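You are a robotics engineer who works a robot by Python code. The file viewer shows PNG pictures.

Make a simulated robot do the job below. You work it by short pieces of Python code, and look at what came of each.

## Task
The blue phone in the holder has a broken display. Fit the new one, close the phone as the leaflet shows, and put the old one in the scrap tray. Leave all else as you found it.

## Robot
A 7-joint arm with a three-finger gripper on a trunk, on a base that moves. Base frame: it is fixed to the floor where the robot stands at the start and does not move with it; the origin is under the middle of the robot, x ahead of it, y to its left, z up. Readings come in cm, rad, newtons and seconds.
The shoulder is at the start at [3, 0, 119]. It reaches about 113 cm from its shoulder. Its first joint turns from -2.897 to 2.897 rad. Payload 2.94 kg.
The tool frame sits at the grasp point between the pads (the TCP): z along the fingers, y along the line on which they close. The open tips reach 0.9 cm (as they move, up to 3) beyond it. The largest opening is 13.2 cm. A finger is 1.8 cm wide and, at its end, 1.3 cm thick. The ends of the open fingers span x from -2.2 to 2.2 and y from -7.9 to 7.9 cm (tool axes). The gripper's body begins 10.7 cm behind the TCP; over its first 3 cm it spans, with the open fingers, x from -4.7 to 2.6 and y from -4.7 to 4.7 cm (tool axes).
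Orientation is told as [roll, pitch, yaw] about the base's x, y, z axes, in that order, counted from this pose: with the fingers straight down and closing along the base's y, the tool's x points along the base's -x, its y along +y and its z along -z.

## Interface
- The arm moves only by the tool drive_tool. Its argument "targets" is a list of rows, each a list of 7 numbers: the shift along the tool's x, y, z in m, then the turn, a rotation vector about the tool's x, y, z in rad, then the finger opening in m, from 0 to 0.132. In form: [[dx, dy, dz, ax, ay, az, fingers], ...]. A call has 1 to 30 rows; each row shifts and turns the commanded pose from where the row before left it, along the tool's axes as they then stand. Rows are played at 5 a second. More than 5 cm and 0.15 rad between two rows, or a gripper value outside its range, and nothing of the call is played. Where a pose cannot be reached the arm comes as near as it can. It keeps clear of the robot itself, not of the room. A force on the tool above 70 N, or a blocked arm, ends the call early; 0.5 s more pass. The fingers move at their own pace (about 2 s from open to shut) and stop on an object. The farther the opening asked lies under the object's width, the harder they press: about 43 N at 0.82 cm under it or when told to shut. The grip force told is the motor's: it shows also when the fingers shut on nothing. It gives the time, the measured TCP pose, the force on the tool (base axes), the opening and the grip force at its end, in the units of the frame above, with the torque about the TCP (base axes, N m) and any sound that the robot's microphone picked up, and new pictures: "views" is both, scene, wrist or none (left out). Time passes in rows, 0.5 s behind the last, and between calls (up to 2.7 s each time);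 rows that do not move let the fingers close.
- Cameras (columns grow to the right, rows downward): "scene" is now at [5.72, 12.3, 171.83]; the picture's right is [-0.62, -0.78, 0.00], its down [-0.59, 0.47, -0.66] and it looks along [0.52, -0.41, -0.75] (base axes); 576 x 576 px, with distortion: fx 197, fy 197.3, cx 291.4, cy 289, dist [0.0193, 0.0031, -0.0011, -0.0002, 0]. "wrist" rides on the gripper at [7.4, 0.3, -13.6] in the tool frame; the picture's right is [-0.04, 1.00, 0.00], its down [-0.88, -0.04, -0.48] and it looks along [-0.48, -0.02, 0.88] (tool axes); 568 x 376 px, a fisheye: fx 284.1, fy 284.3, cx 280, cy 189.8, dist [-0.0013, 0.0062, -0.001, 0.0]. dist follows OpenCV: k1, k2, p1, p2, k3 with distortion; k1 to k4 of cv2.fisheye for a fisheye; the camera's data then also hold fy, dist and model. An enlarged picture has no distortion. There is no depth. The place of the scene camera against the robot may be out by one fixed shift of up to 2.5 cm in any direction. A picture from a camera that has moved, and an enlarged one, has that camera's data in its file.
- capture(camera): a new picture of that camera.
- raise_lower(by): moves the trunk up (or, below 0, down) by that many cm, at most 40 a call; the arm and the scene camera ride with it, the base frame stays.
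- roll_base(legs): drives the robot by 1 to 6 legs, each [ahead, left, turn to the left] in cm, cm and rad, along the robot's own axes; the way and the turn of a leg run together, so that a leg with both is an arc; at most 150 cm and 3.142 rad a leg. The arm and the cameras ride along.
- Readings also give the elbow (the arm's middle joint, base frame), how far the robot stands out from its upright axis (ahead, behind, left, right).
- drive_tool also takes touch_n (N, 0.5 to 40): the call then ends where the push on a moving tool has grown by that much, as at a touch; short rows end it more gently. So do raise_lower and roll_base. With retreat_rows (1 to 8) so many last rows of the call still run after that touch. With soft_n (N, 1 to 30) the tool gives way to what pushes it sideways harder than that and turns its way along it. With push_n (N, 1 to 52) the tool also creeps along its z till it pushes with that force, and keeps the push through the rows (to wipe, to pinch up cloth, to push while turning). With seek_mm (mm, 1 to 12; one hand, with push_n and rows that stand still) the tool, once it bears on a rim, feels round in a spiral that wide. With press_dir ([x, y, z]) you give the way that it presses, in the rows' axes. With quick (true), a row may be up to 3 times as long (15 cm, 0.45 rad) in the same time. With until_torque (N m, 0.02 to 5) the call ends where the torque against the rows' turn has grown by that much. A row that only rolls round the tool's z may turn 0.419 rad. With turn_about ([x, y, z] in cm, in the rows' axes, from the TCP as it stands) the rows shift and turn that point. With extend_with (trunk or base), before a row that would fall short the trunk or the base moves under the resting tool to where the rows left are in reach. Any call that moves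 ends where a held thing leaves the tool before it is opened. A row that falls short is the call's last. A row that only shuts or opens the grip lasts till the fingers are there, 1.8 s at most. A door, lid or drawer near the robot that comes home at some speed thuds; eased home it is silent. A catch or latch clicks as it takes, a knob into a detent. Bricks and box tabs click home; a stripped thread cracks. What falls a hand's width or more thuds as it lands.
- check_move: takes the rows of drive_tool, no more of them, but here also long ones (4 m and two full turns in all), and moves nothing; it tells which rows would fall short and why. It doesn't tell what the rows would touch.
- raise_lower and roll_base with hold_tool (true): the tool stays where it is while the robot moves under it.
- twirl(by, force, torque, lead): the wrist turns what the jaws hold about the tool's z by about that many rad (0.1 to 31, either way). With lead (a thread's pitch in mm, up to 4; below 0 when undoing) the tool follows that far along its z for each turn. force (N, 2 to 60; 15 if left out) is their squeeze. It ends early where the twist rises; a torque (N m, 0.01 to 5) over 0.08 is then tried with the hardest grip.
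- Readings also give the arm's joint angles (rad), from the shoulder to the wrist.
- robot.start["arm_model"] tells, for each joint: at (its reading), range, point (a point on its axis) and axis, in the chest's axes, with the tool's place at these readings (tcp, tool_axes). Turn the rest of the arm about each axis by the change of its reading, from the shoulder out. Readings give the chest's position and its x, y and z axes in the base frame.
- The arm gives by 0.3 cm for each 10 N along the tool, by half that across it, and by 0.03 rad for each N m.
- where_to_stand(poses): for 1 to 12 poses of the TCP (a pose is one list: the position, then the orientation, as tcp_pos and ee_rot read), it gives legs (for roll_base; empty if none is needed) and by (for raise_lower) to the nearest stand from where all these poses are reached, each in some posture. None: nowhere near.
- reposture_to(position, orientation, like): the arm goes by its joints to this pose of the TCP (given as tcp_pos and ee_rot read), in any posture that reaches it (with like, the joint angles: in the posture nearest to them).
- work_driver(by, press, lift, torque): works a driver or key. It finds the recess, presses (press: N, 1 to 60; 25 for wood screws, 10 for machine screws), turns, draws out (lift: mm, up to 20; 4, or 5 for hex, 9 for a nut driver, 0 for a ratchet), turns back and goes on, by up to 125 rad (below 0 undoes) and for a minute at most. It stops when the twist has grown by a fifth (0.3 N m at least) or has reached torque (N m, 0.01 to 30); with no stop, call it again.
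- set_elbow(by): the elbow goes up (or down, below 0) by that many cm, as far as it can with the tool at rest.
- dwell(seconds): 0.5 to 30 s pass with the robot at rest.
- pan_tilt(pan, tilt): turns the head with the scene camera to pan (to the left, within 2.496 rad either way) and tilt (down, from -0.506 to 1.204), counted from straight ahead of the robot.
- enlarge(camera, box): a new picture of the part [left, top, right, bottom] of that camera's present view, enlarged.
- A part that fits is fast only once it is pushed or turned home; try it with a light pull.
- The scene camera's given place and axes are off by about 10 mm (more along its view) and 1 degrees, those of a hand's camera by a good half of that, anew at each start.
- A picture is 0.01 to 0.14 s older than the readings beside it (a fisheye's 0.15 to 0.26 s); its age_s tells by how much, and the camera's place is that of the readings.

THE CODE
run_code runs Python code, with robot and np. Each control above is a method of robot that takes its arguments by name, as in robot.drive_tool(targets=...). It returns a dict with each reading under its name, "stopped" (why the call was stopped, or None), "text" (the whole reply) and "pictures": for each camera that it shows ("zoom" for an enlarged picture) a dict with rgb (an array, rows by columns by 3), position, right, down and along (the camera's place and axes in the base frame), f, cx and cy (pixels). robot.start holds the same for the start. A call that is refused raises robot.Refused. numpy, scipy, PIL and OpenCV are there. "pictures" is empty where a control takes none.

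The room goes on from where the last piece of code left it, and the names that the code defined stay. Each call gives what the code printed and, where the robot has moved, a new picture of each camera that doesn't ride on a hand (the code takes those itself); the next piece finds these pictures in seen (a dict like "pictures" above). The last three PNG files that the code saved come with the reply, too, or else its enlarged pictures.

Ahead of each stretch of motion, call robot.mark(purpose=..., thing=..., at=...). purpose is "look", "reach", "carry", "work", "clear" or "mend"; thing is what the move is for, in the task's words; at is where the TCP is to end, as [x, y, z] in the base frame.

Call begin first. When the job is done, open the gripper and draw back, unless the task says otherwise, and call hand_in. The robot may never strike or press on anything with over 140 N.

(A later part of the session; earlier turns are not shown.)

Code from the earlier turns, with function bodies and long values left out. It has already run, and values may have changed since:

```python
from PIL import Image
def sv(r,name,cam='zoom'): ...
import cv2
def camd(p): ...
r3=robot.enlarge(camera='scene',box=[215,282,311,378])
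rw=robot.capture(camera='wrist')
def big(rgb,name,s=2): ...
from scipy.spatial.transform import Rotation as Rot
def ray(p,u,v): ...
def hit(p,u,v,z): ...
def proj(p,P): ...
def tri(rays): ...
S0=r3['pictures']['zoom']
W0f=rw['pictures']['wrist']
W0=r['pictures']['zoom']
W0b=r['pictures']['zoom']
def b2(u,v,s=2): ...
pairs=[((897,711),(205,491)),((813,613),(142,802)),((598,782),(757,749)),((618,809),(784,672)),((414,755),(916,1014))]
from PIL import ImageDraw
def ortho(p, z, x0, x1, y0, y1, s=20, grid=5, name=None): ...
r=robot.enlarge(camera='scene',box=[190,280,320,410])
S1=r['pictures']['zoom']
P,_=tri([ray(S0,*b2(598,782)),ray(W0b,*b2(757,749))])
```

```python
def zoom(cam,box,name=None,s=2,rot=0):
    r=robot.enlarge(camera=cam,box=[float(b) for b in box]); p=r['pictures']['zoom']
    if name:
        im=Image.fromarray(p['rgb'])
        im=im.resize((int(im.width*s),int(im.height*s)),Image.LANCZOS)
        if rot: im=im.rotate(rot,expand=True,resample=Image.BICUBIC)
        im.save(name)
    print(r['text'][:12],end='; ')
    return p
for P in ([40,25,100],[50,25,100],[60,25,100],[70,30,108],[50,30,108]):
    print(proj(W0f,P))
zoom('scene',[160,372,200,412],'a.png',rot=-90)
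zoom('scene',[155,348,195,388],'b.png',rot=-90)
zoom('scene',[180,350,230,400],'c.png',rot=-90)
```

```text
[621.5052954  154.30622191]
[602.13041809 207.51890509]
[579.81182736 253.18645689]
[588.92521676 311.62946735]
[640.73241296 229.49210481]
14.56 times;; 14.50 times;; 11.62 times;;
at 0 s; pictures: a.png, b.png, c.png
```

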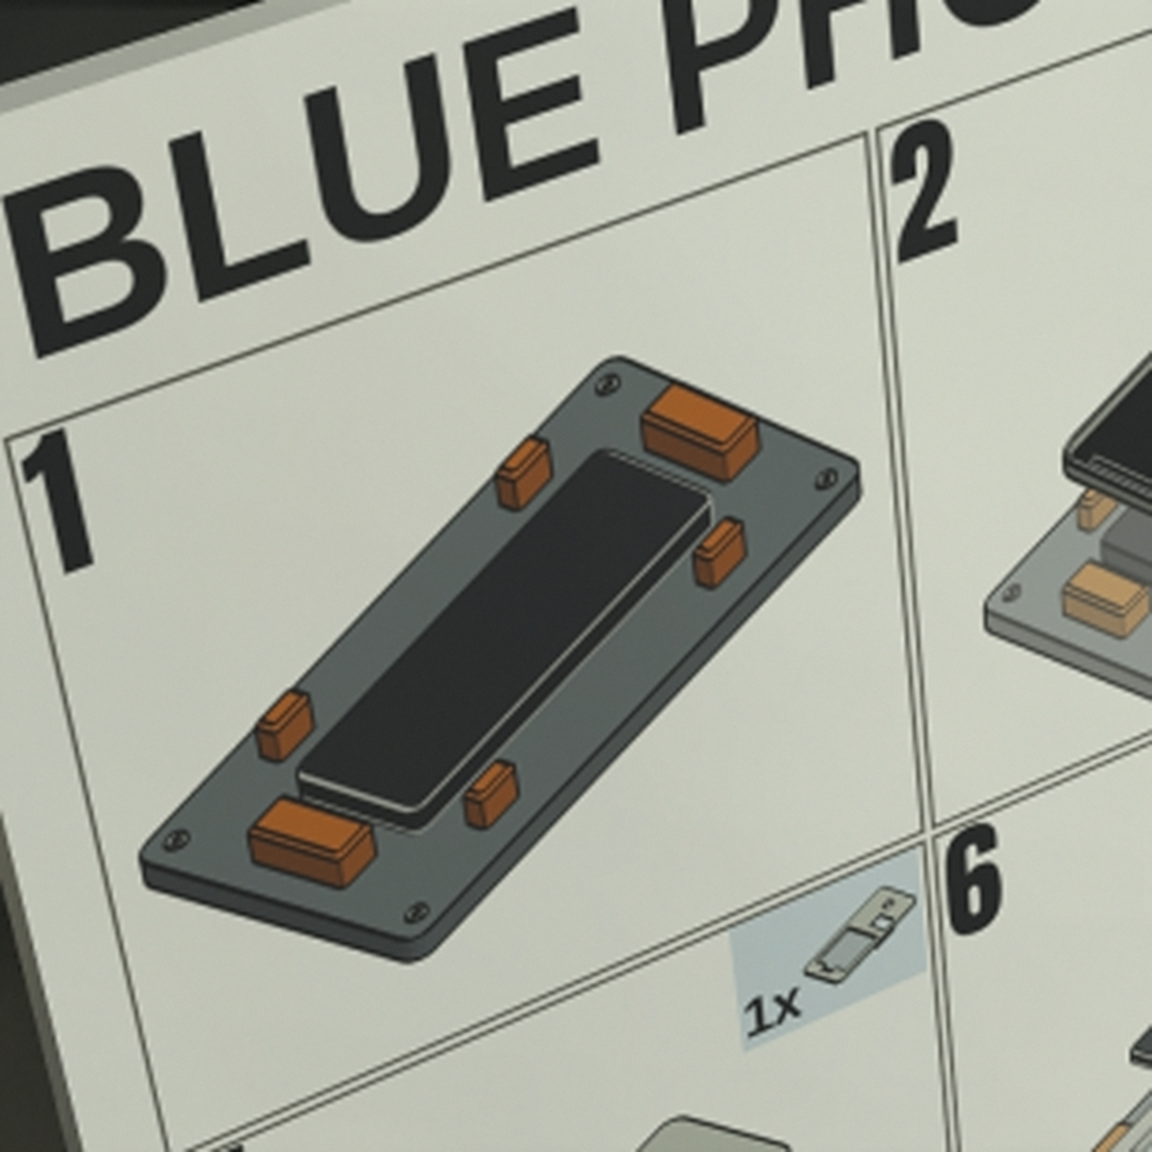

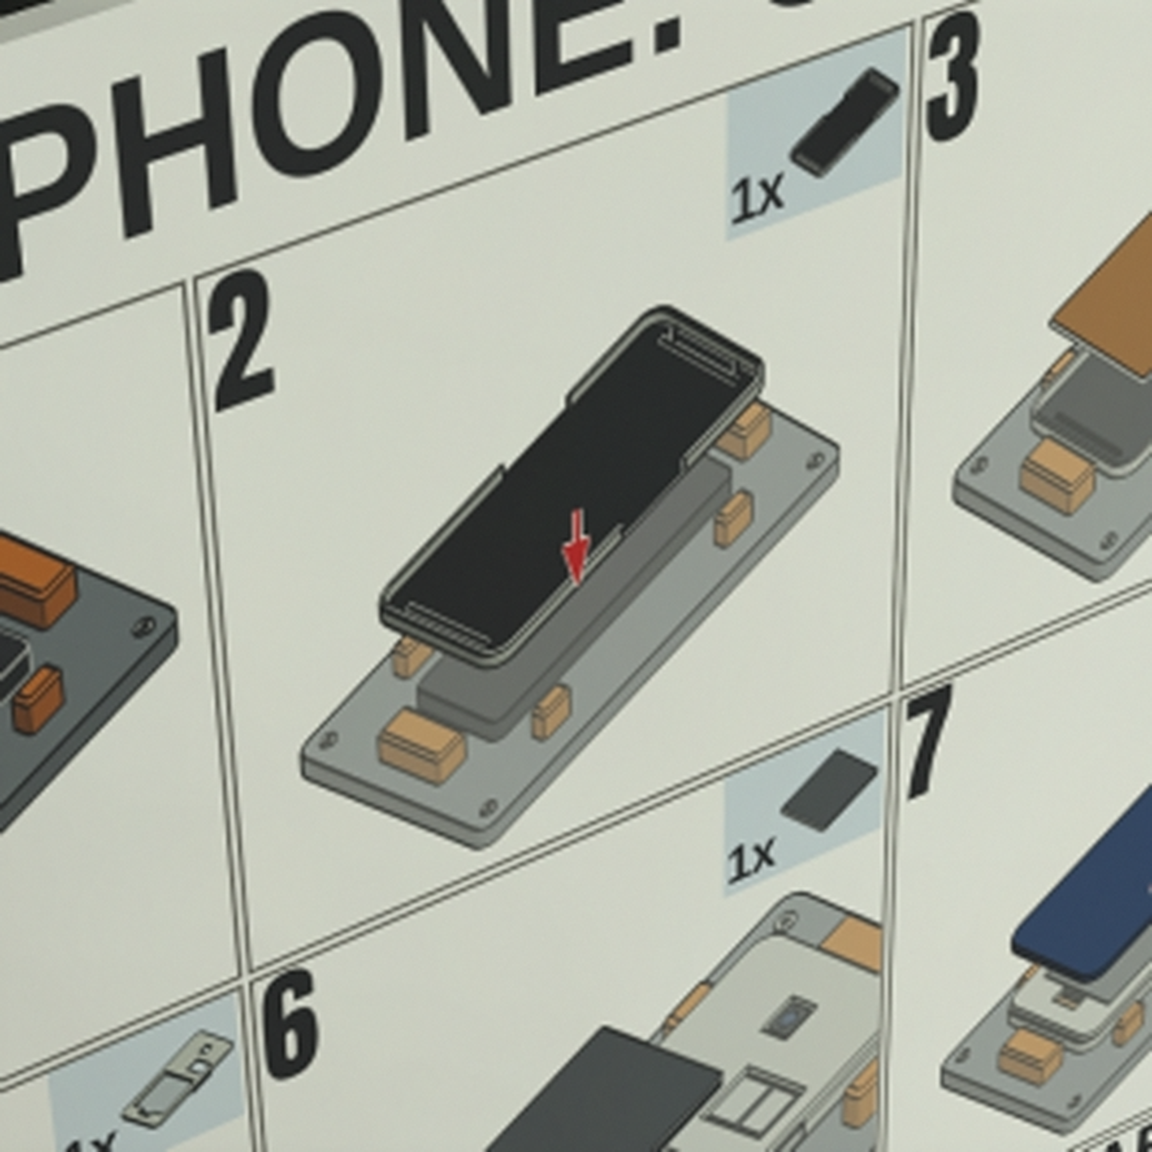

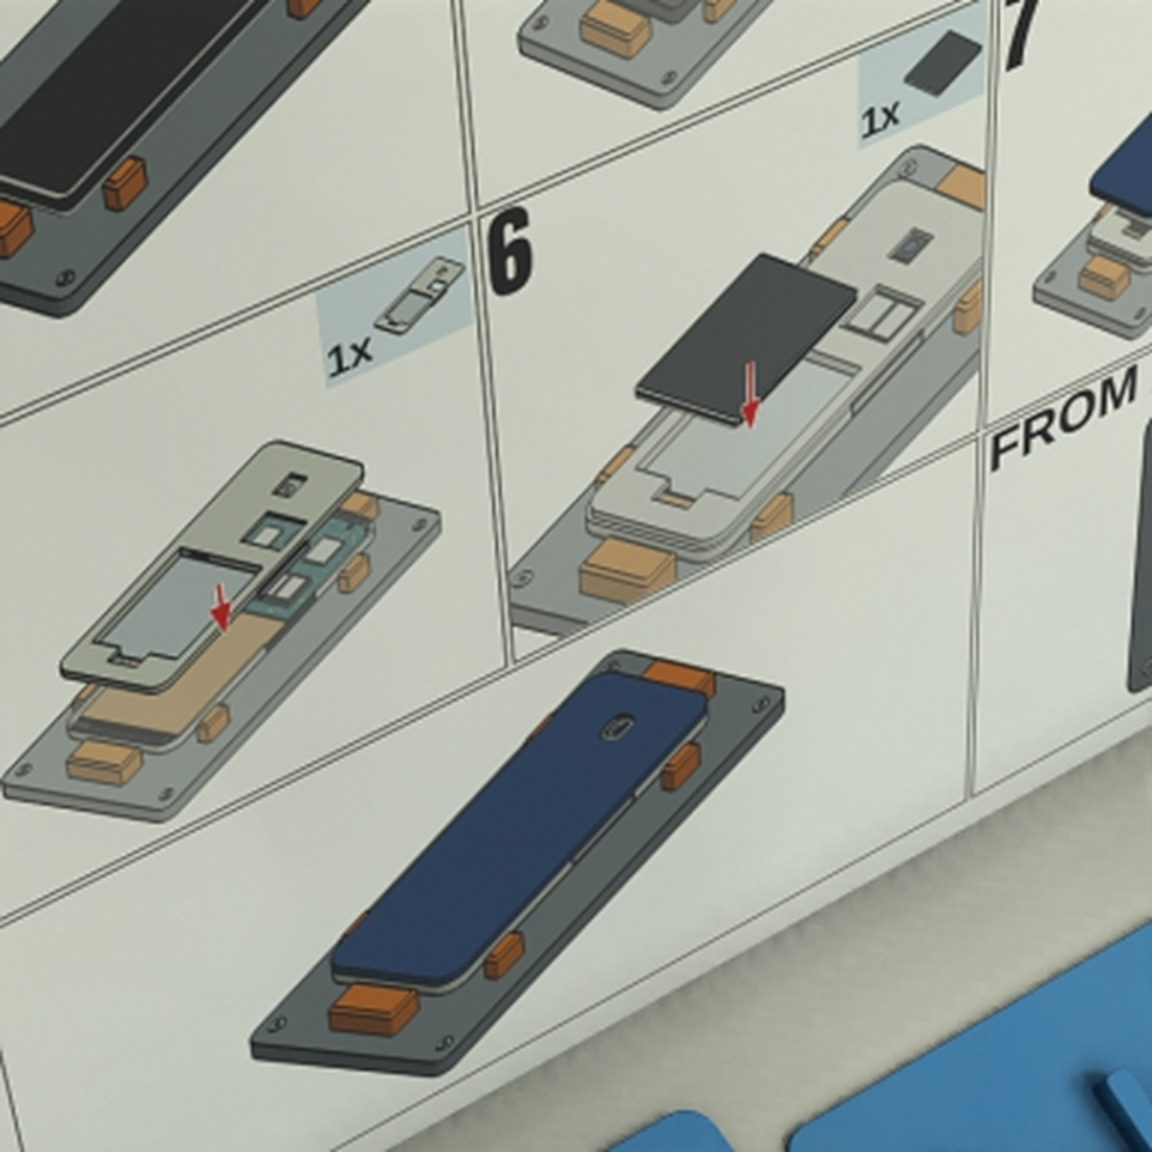

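```python
zoom('scene',[135,312,185,362],'a.png',rot=-90)
zoom('scene',[228,312,258,342],'b.png')
zoom('scene',[236,306,282,352],'c.png')
```

```text
11.62 times;; 16.63 times;; 12.56 times;;
at 0 s; pictures: a.png, b.png, c.png
```

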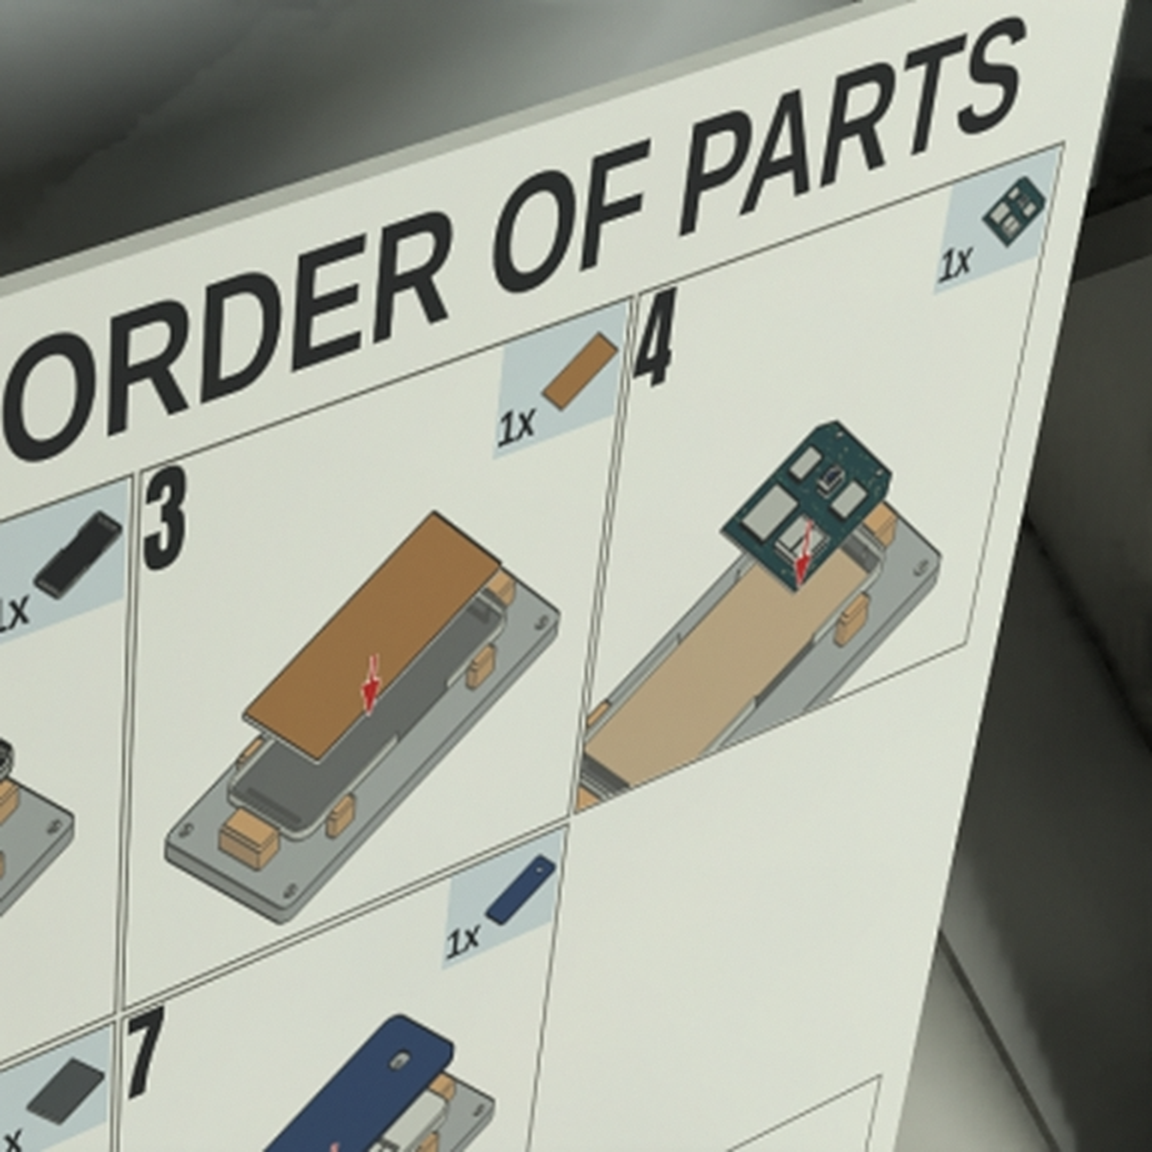

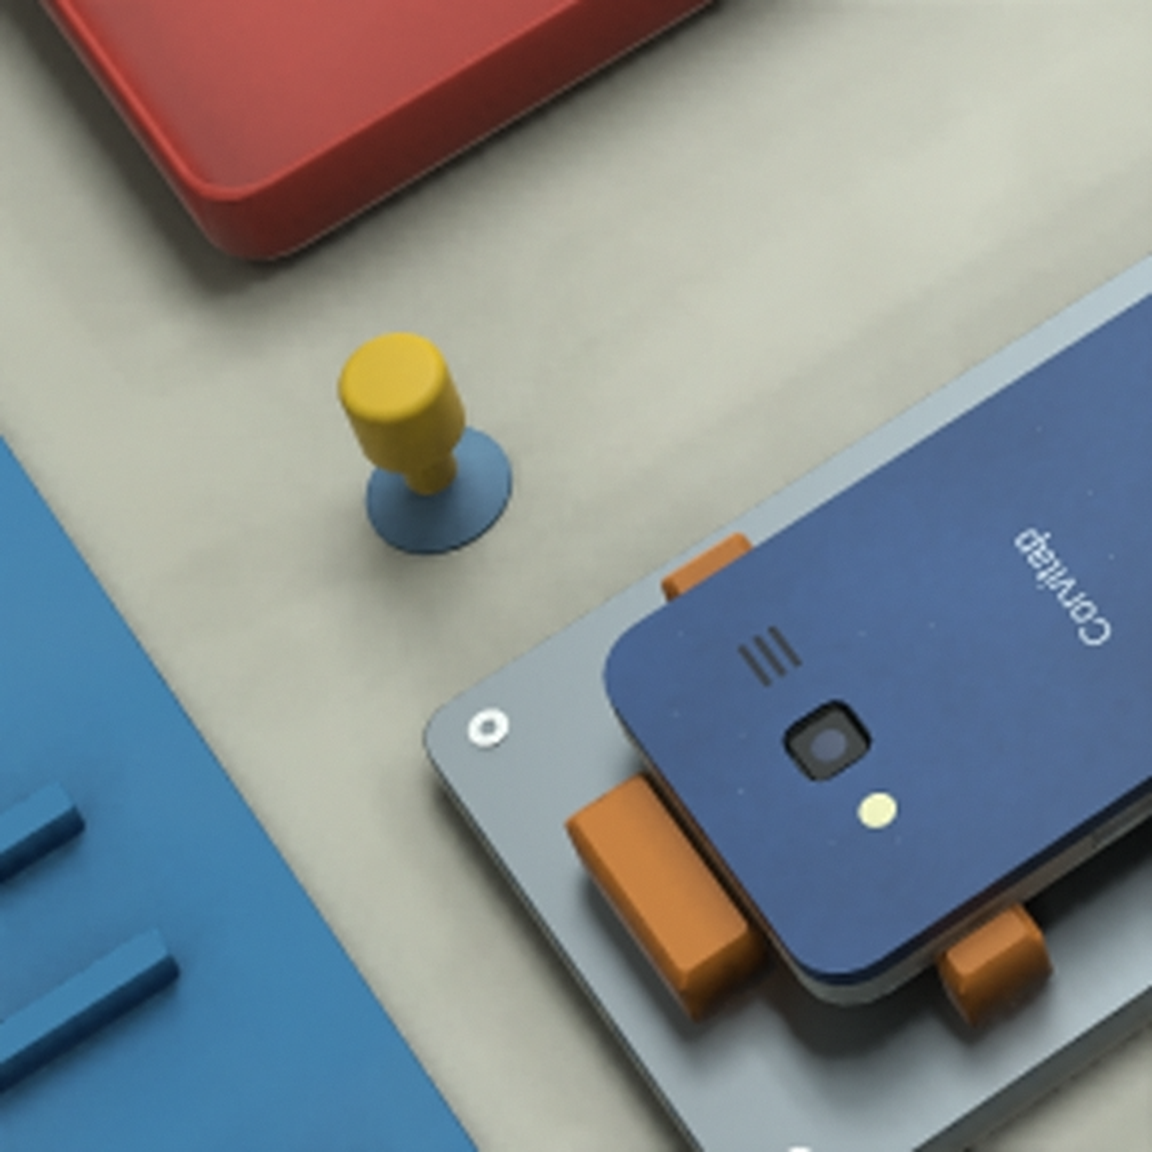

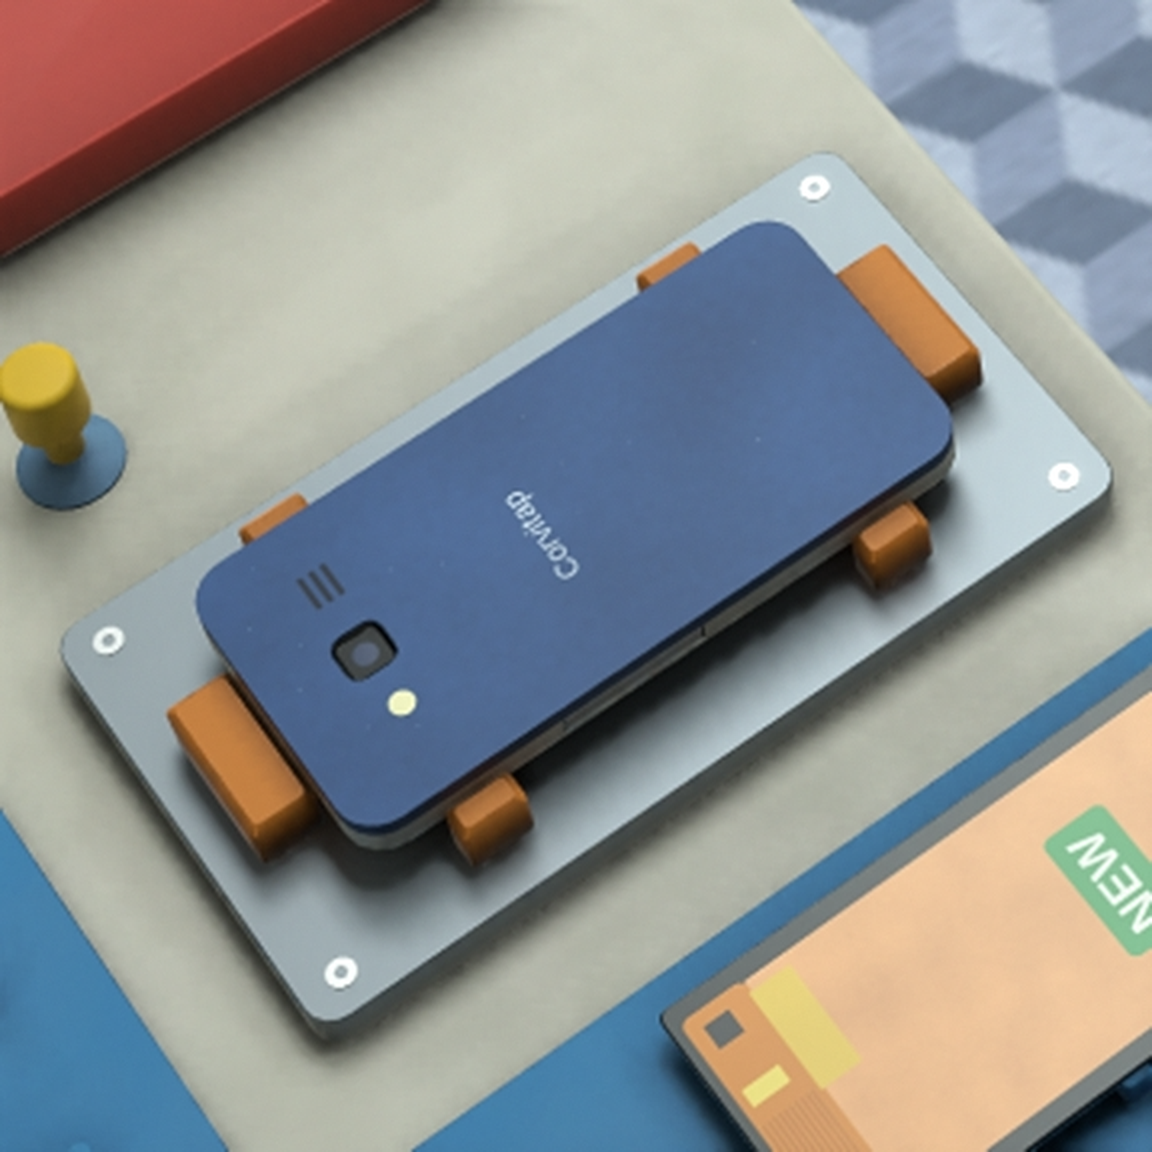

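```python
R0=np.diag([-1.,1,-1])
def RM(rpy): return Rot.from_euler('xyz',rpy).as_matrix()@R0
def RPY(R): return Rot.from_matrix(R@R0).as_euler('xyz')
class St: pass
st=St(); st.p=np.array(robot.start['tcp_pos'],float); st.R=RM([0,0,0]); st.g=13.2; st.last=robot.start; st.log=[]
def rows_for(poses,p=None,R=None):
    p=st.p.copy() if p is None else p; R=st.R.copy() if R is None else R; rows=[]
    for (q,Q,g) in poses:
        d=R.T@(q-p)/100; a=Rot.from_matrix(R.T@Q).as_rotvec()
        rows.append([*map(float,d),*map(float,a),float(np.clip(g/100,0,0.132))]); p=q;R=Q
    return rows
def path(pts,R1=None,g=None,step=3.0,astep=0.12,blend=3.0,ease=True,n=None,rspan=(0,1),gspan=(0,0.8)):
    # smooth path from the commanded pose through pts (corners rounded)
    P=[st.p.copy()]+[np.array(q,float) for q in pts]
    R1=st.R if R1 is None else R1; g=st.g if g is None else g
    D=[P[0]]
    for i in range(1,len(P)-1):
        a=P[i-1]-P[i]; b=P[i+1]-P[i]; la=np.linalg.norm(a); lb=np.linalg.norm(b)
        A=P[i]+a/la*min(blend,la*0.5); B=P[i]+b/lb*min(blend,lb*0.5)
        for t in np.linspace(0,1,12): D.append((1-t)**2*A+2*t*(1-t)*P[i]+t*t*B)
    D.append(P[-1]); D=np.array(D)
    s=np.r_[0,np.cumsum(np.linalg.norm(np.diff(D,axis=0),axis=1))]; L=s[-1]
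    rv=Rot.from_matrix(st.R.T@R1).as_rotvec(); ang=np.linalg.norm(rv)
    k=1.22 if ease else 1
    if n is None: n=int(max(1,np.ceil(k*L/step),np.ceil(k*ang/astep/(rspan[1]-rspan[0]))))
    out=[]
    for i in range(1,n+1):
        t=i/n
        if ease and n>=4:
            a=0.18; v=1/(1-a)
            u=v*t*t/(2*a) if t<a else (1-v*(1-t)**2/(2*a) if t>1-a else v*(t-a/2))
        else: u=t
        q=np.array([np.interp(u*L,s,D[:,j]) for j in range(3)]) if L>1e-9 else P[-1]
        ur=np.clip((u-rspan[0])/(rspan[1]-rspan[0]),0,1)
        out.append((q,st.R@Rot.from_rotvec(rv*ur).as_matrix(), g if t>gspan[0] else st.g))
    return out
def show(r):
    print('t',r.get('t'),'tcp',r['tcp_pos'],'rot',r['ee_rot'],'F',r['wrist_force'],'T',r['torque'],'w',r['gripper_width'],'gf',r['gripper_force'],'| stopped:',r['stopped'])
    known=('t:','tcp_pos','ee_rot','wrist_force','torque','gripper_','joint angles','elbow','trunk travel','robot x','stands out','chest','head pan')
    ex=[l for l in r['text'].split('\n') if not l.startswith(known)]
    if ex: print('   ',' / '.join(ex))
def play(poses,**kw):
    r=robot.drive_tool(targets=rows_for(poses),**kw)
    st.last=r; st.g=poses[-1][2]
    if r['stopped'] or 'push_n' in kw or 'soft_n' in kw:
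        st.p=np.array(r['tcp_pos'],float); st.R=poses[-1][1].copy()
    else:
        st.p=poses[-1][0].copy(); st.R=poses[-1][1].copy()
    st.log.append((st.p.copy(),st.R.copy(),r)); show(r); return r
RY=RM([0,0,np.pi/2])
ps=path([[53.5,-7,99]],RY,9.0)
print(len(ps)); print(robot.check_move(targets=rows_for(ps))['text'])
for q in ([32,7,90.5],[41,7,90.5],[72,-6,92],[59,9.6,91],[32,-8,90.5]):
    print(q,robot.check_move(targets=rows_for([(np.array([53.5,-7,99.]),RY,9),(np.array(q,float),RY,9)]))['text'])
```

```text
16
every row is in reach
[32, 7, 90.5] every row is in reach
[41, 7, 90.5] every row is in reach
[72, -6, 92] every row is in reach
[59, 9.6, 91] every row is in reach
[32, -8, 90.5] every row is in reach
at 0 s; pictures: scene
```

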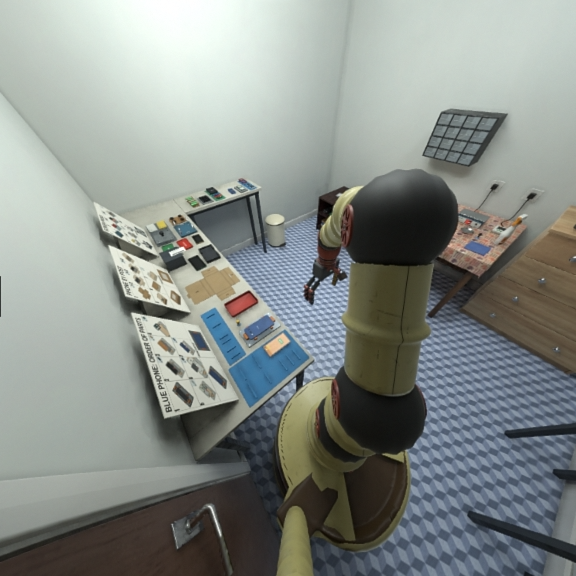

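```python
V={}
def zat(full,P,size=95,cam='wrist'):
    u,v=proj(full,P); H,W=full['rgb'].shape[:2]
    u=float(np.clip(u,size/2,W-size/2)); v=float(np.clip(v,size/2,H-size/2))
    return robot.enlarge(camera=cam,box=[u-size/2,v-size/2,u+size/2,v+size/2])['pictures']['zoom']
def tiles(size=96,stride=80,ur=(0,568),vr=(0,376)):
    T=[]
    us=np.linspace(ur[0],ur[1]-size,int(np.ceil((ur[1]-ur[0]-size)/stride))+1)
    vs=np.linspace(vr[0],vr[1]-size,int(np.ceil((vr[1]-vr[0]-size)/stride))+1)
    for v in vs:
        for u in us:
            try: T.append(robot.enlarge(camera='wrist',box=[float(round(u)),float(round(v)),float(round(u)+size),float(round(v)+size)])['pictures']['zoom'])
            except robot.Refused as e: print('ref',u,v,e)
    return T
import time
t0=time.time()
V['s0']=dict(full=W0f,T=tiles(ur=(100,540),vr=(60,290)),r=robot.start,p=st.p.copy(),R=st.R.copy())
print(len(V['s0']['T']),time.time()-t0)
def snap(name,ur=(100,460),vr=(20,376)):
    full=robot.capture(camera='wrist')['pictures']['wrist']
    V[name]=dict(full=full,T=tiles(ur=ur,vr=vr),r=st.last,p=st.p.copy(),R=st.R.copy())
    return V[name]
robot.mark(purpose='reach',thing='back cover of the blue phone',at=[53.5,-7,99])
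ps=path([[53.5,-7,99]],RY,9.0)
play(ps[:9])
v=snap('s1',ur=(200,560),vr=(40,376)); big(v['full']['rgb'],'a.png')
play(ps[9:])
v=snap('s2'); big(v['full']['rgb'],'b.png'); print(time.time()-t0, camd(v['full']),camd(v['T'][0]))
```

```text
18 8.304762125015259
t 3.0 tcp [47.75, -16.73, 103.31] rot [-0.002, -0.001, 0.903] F [0.1, -0.4, -0.5] T [0.0, 0.0, -0.01] w 9.06 gf 0.1 | stopped: None
    joints allow a turn about the tool's z of: [4.189, -1.745]
t 5.0 tcp [53.49, -6.91, 99.31] rot [0.001, -0.001, 1.568] F [-0.1, -0.2, -0.4] T [-0.03, 0.01, 0.0] w 9.06 gf 0.0 | stopped: None
    joints allow a turn about the tool's z of: [4.712, -1.222]
31.40714979171753 {'position': array([ 53.23, -14.32, 112.83]), 'right': array([-0.999 ,  0.0445,  0.0023]), 'down': array([0.0402, 0.8781, 0.4769]), 'along': array([ 0.0192,  0.4765, -0.8789]), 'f': 284.1, 'cx': 280.0, 'cy': 189.8, 'fy': 284.3, 'dist': array([-0.0013,  0.0062, -0.001 ,  0.    ]), 'model': 'fisheye', 'age_s': 0.204} {'position': array([ 53.23, -14.32, 112.83]), 'right': array([-0.999 ,  0.0445,  0.0023]), 'down': array([0.0402, 0.8781, 0.4769]), 'along': array([ 0.0192,  0.4765, -0.8789]), 'f': 1035.8, 'cx': 891.1, 'cy': 845.7, 'age_s': 0.204}
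at 5 s; pictures: scene, a.png, b.png
```

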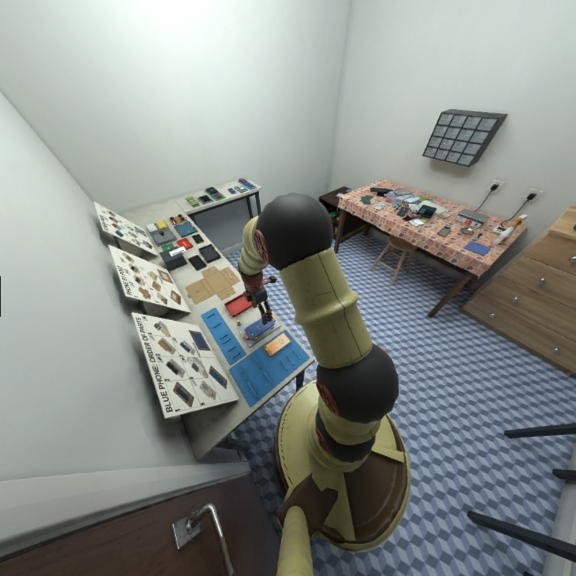

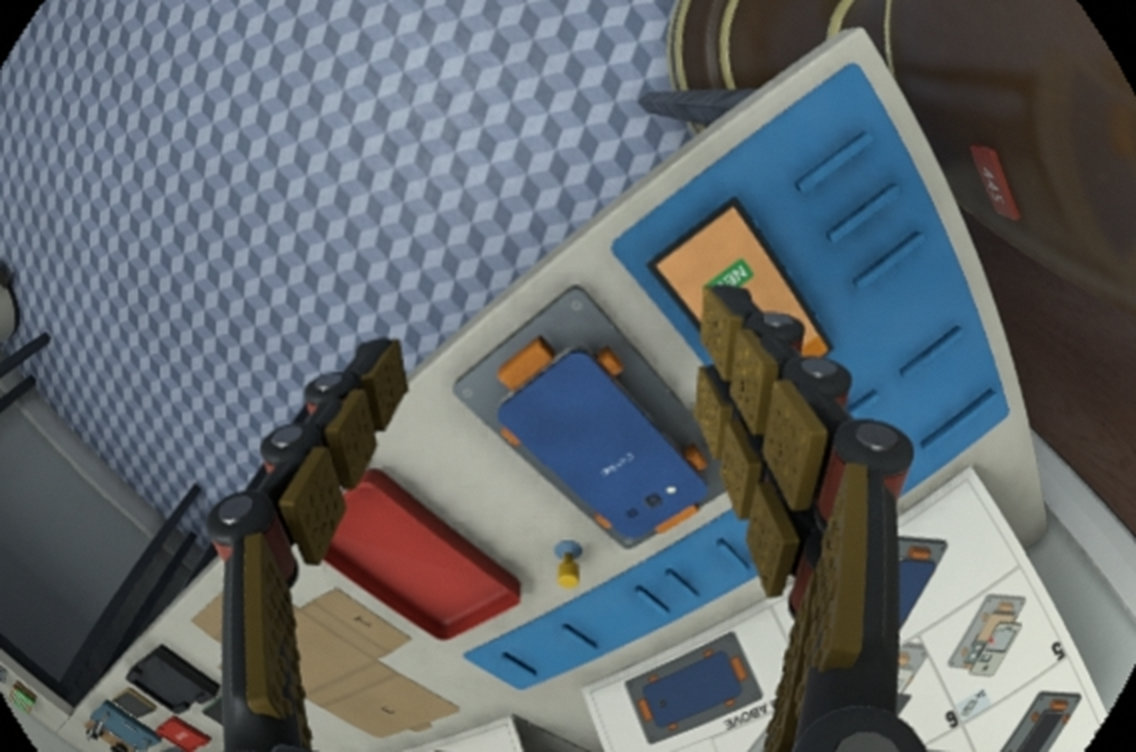

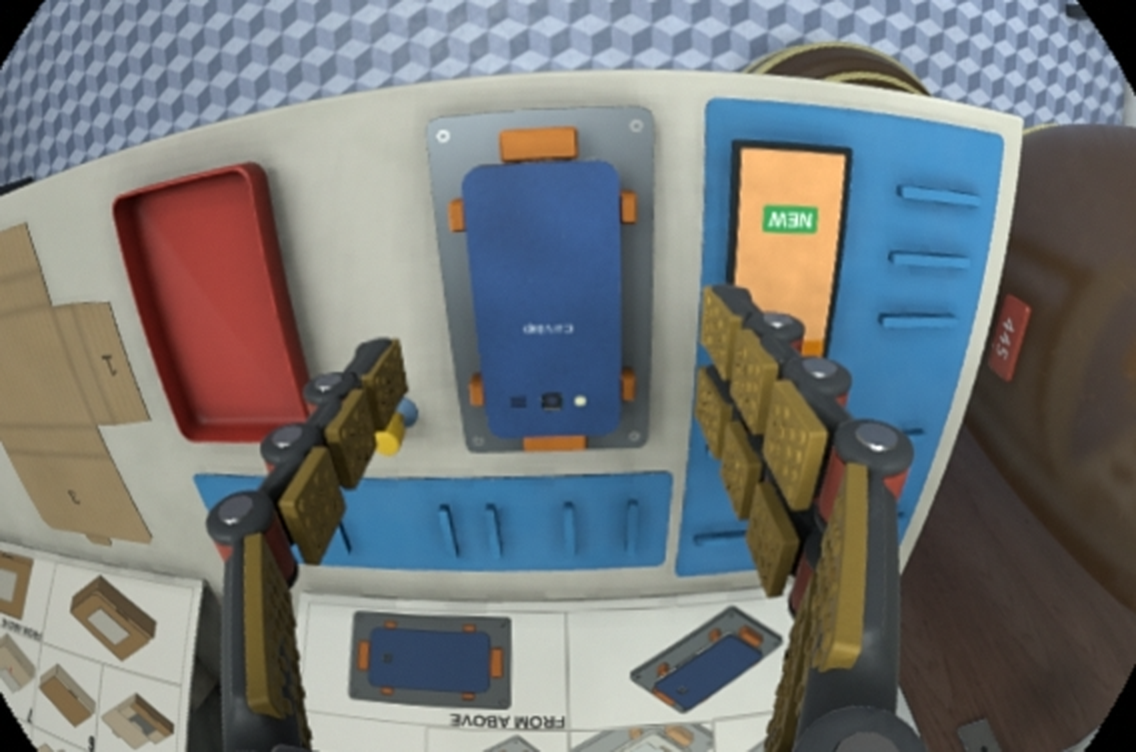

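```python
def camR(p): 
    M=np.stack([p['right'],p['down'],p['along']],1); U,_,Vt=np.linalg.svd(M); return U@Vt
def pose_of(v):
    return v['cam'] if 'cam' in v else (np.array(v['full']['position'],float),camR(v['full']))
def sample(v,D):
    # D: directions in camera axes (...,3)
    X,Y,Z=D[...,0],D[...,1],D[...,2]
    f=v['full']; q=dict(f); q.update(position=np.zeros(3),right=np.array([1.,0,0]),down=np.array([0,1.,0]),along=np.array([0,0,1.]))
    uv=proj(q,D).astype(np.float32)
    out=cv2.remap(f['rgb'],uv[...,0],uv[...,1],cv2.INTER_CUBIC)
    best=np.zeros(X.shape)
    x=X/np.maximum(Z,1e-6);y=Y/np.maximum(Z,1e-6)
    for t in v['T']:
        H,W=t['rgb'].shape[:2]
        u=(t['f']*x+t['cx']);w=(t['f']*y+t['cy'])
        m=np.minimum(np.minimum(u,W-1-u),np.minimum(w,H-1-w))
        sc=np.where(m>2,min(t['f'],1710)+m*0.5,0)
        k=sc>best
        if k.any():
            im=cv2.remap(t['rgb'],u.astype(np.float32),w.astype(np.float32),cv2.INTER_CUBIC)
            out[k]=im[k]; best[k]=sc[k]
    return out
def top(v,z,x0,x1,y0,y1,s=40,grid=1,name=None,cam=None):
    c,Rc=cam or pose_of(v)
    xs=x0+np.arange(int(round((x1-x0)*s)))/s; ys=y1-np.arange(int(round((y1-y0)*s)))/s
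    X,Y=np.meshgrid(xs,ys); P=np.stack([X,Y,np.full_like(X,z)],-1)
    im=sample(v,(P-c)@Rc)
    if name: gridsave(im,x0,x1,y0,y1,s,grid,name)
    return im
def gridsave(im,x0,x1,y0,y1,s,grid,name):
    I=Image.fromarray(im); d=ImageDraw.Draw(I,'RGBA')
    if grid:
        for x in np.arange(np.ceil(x0/grid)*grid,x1,grid):
            d.line([((x-x0)*s,0),((x-x0)*s,I.height)],fill=(255,255,0,45)); d.text(((x-x0)*s+2,2),'%g'%x,fill=(255,0,255,255))
        for y in np.arange(np.ceil(y0/grid)*grid,y1,grid):
            d.line([(0,(y1-y)*s),(I.width,(y1-y)*s)],fill=(255,255,0,45)); d.text((2,(y1-y)*s+2),'%g'%y,fill=(255,0,255,255))
    I.save(name)
V['s2']['T']+=tiles(ur=(440,540),vr=(20,300))+tiles(ur=(40,136),vr=(60,250))
top(V['s2'],88.1,36,66,-18,6,s=40,name='a.png')
top(V['s1'],88.1,36,66,-18,6,s=40,name='b.png')
top(V['s0'],88.1,36,66,-18,6,s=40,name='c.png');
```

```text
at 5 s; pictures: a.png, b.png, c.png
```

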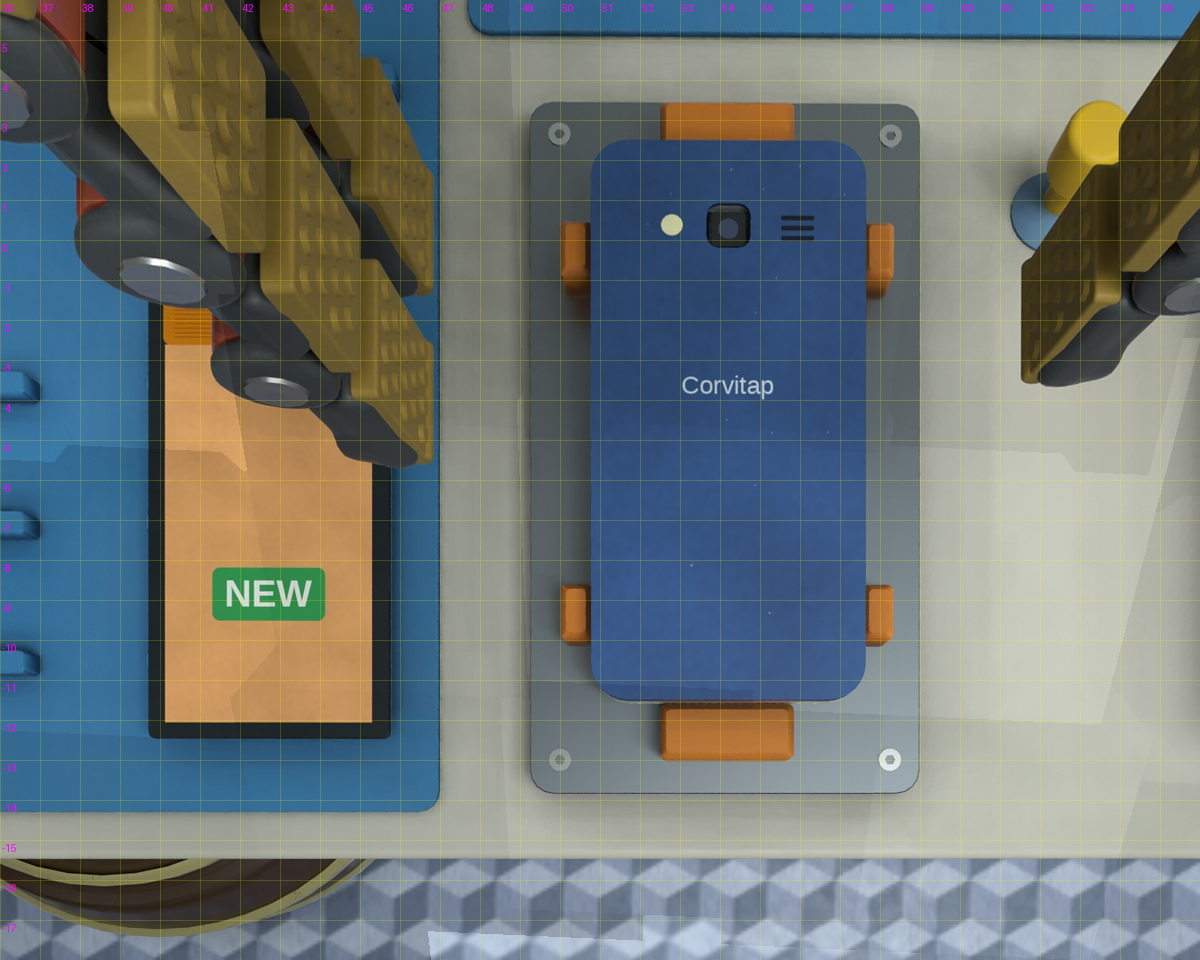

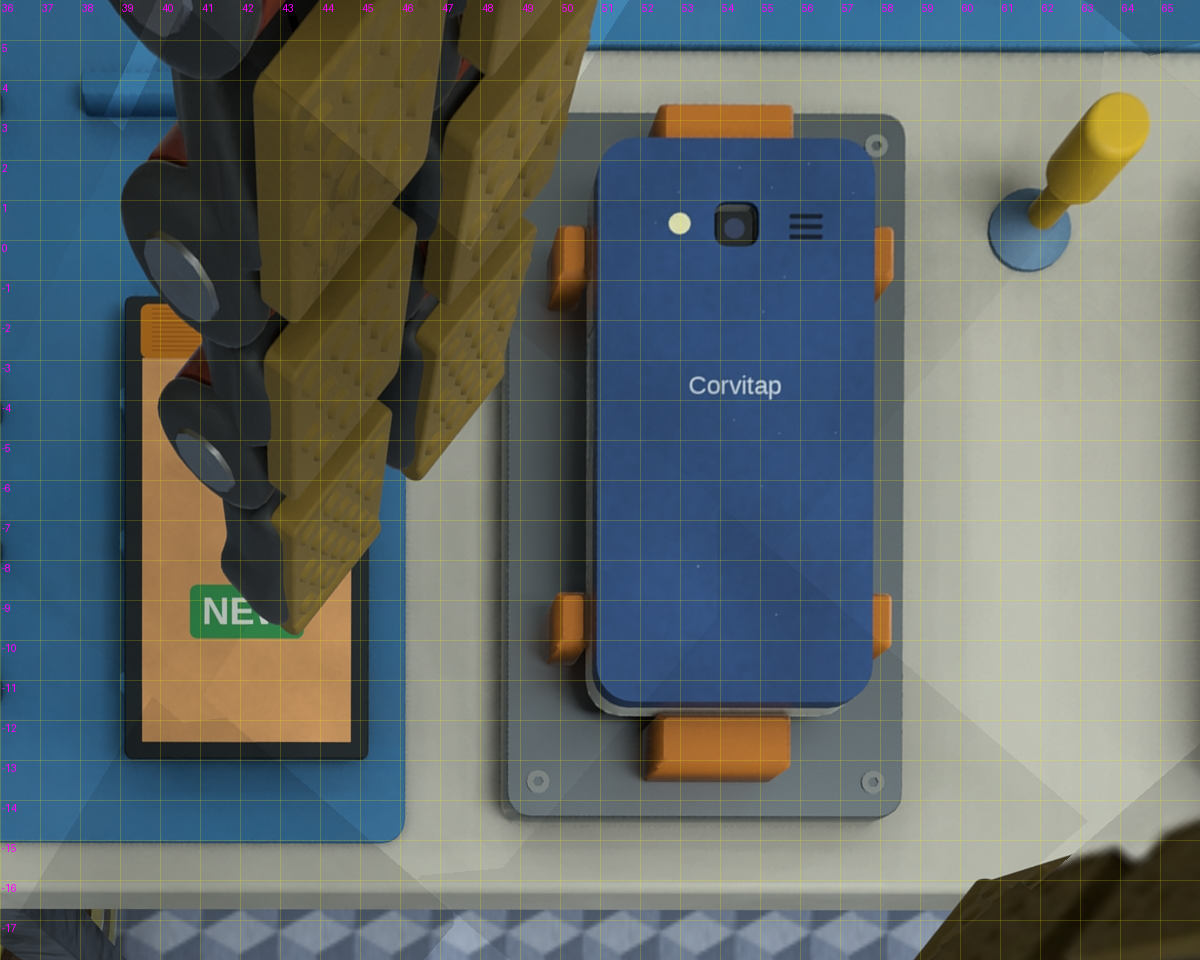

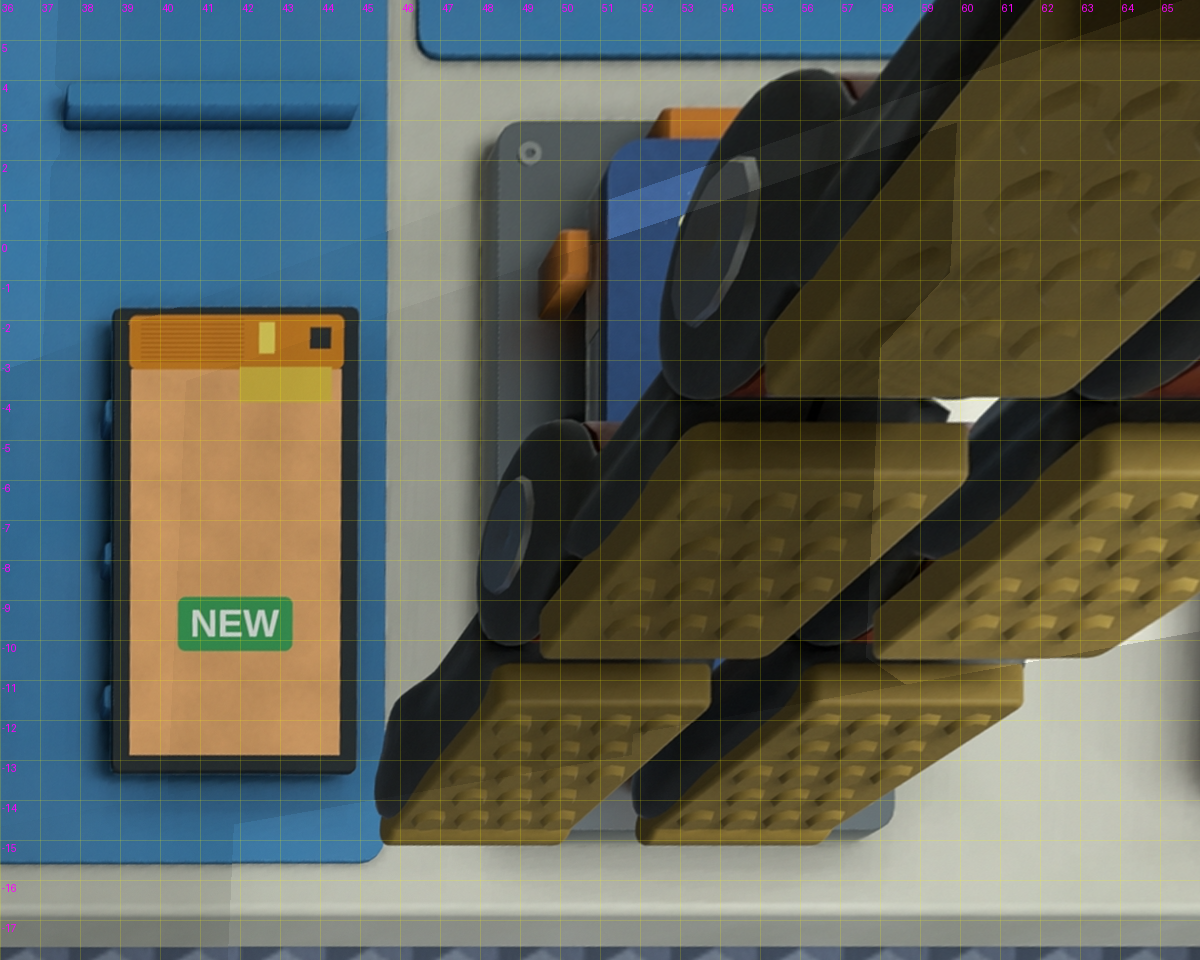

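```python
# nominal hand-eye
HE=[]
for k in ('s0','s1','s2'):
    v=V[k]; Rt=RM(v['r']['ee_rot']); c,Rc=np.array(v['full']['position']),camR(v['full'])
    HE.append((Rt.T@(c-np.array(v['r']['tcp_pos'])),Rt.T@Rc)); print(HE[-1][0],Rot.from_matrix(HE[-1][1]).as_rotvec())
he_t0=np.mean([h[0] for h in HE],0); he_R0=Rot.from_matrix([h[1] for h in HE]).mean().as_matrix()
he_t,he_R=he_t0.copy(),he_R0.copy()
def toolview(v,z,y0,y1,x0,x1,s=100,name=None,grid=1):
    # plane z=const in the tool frame; picture right = -tool y, up = -tool x  (same as top view at yaw 90)
    a=y0+np.arange(int((y1-y0)*s))/s; b=x1-np.arange(int((x1-x0)*s))/s
    A,B=np.meshgrid(a,b); P=np.stack([-B,-A,np.full_like(A,z)],-1)
    im=sample(v,(P-he_t)@he_R)
    if name: gridsave(im,y0,y1,x0,x1,s,grid,name)
    return im
def padview(v,y,s=100,name=None):
    a=-3+np.arange(6*s)/s; b=4-np.arange(8*s)/s
    A,B=np.meshgrid(a,b); P=np.stack([A,np.full_like(A,y),-B],-1)
    im=sample(v,(P-he_t)@he_R)
    if name: gridsave(im,-3,3,-4,4,s,1,name)
    return im
toolview(V['s2'],2.0,-7,7,-4,5,name='a.png')
padview(V['s2'],4.53,name='b.png'); padview(V['s2'],-4.53,name='c.png');
```

```text
[  7.3672253    0.26721009 -13.60478556] [-0.3829238  -0.40214243  1.57837076]
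[  7.51827563   0.28600731 -13.55812418] [-0.38216578 -0.40071318  1.57843706]
[  7.39717437   0.25280551 -13.52715789] [-0.38393275 -0.39830892  1.57649075]
at 5 s; pictures: a.png, b.png, c.png
```

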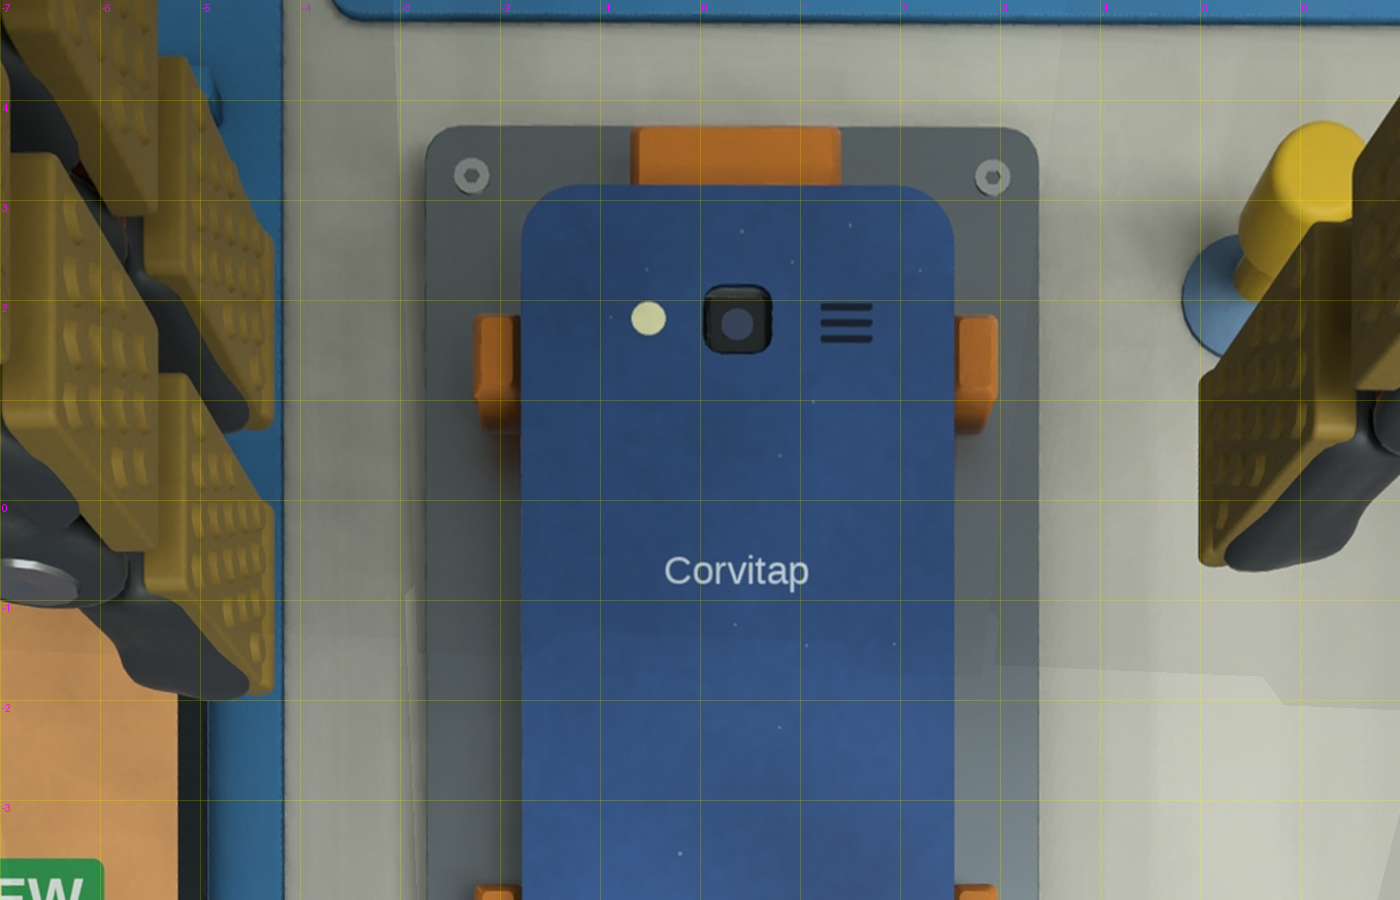

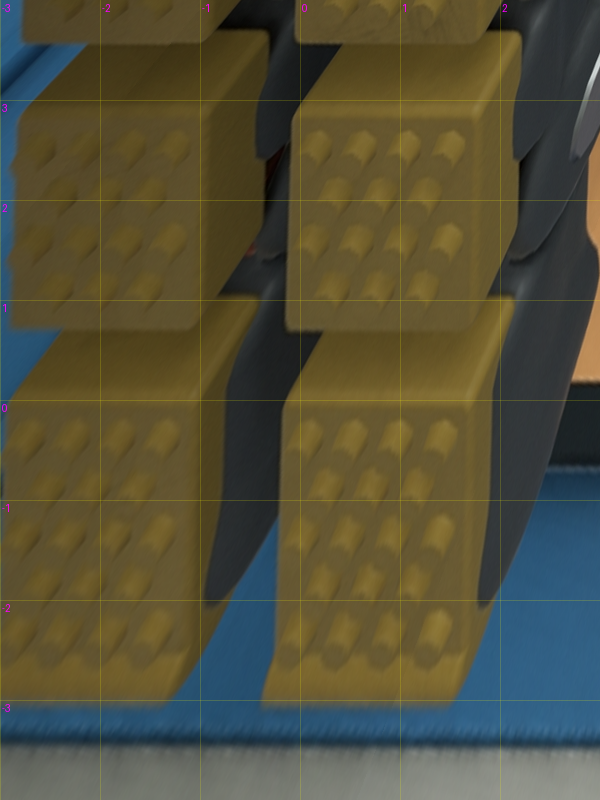

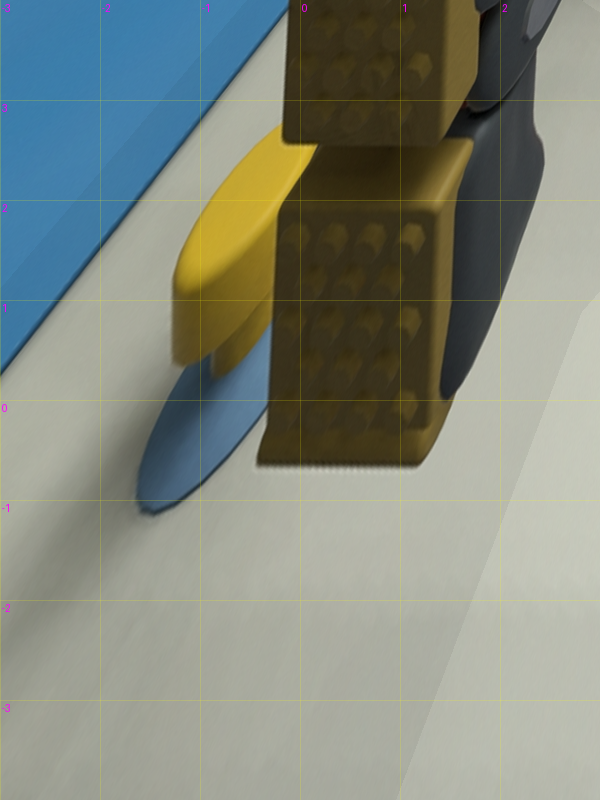

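```python
toolview(V['s0'],0.9,-8,8,-4,4,s=90,name='a.png');
zoom('scene',[228,282,292,346],'b.png');
```

```text
9.02 times; ;
at 5 s; pictures: a.png, b.png
```

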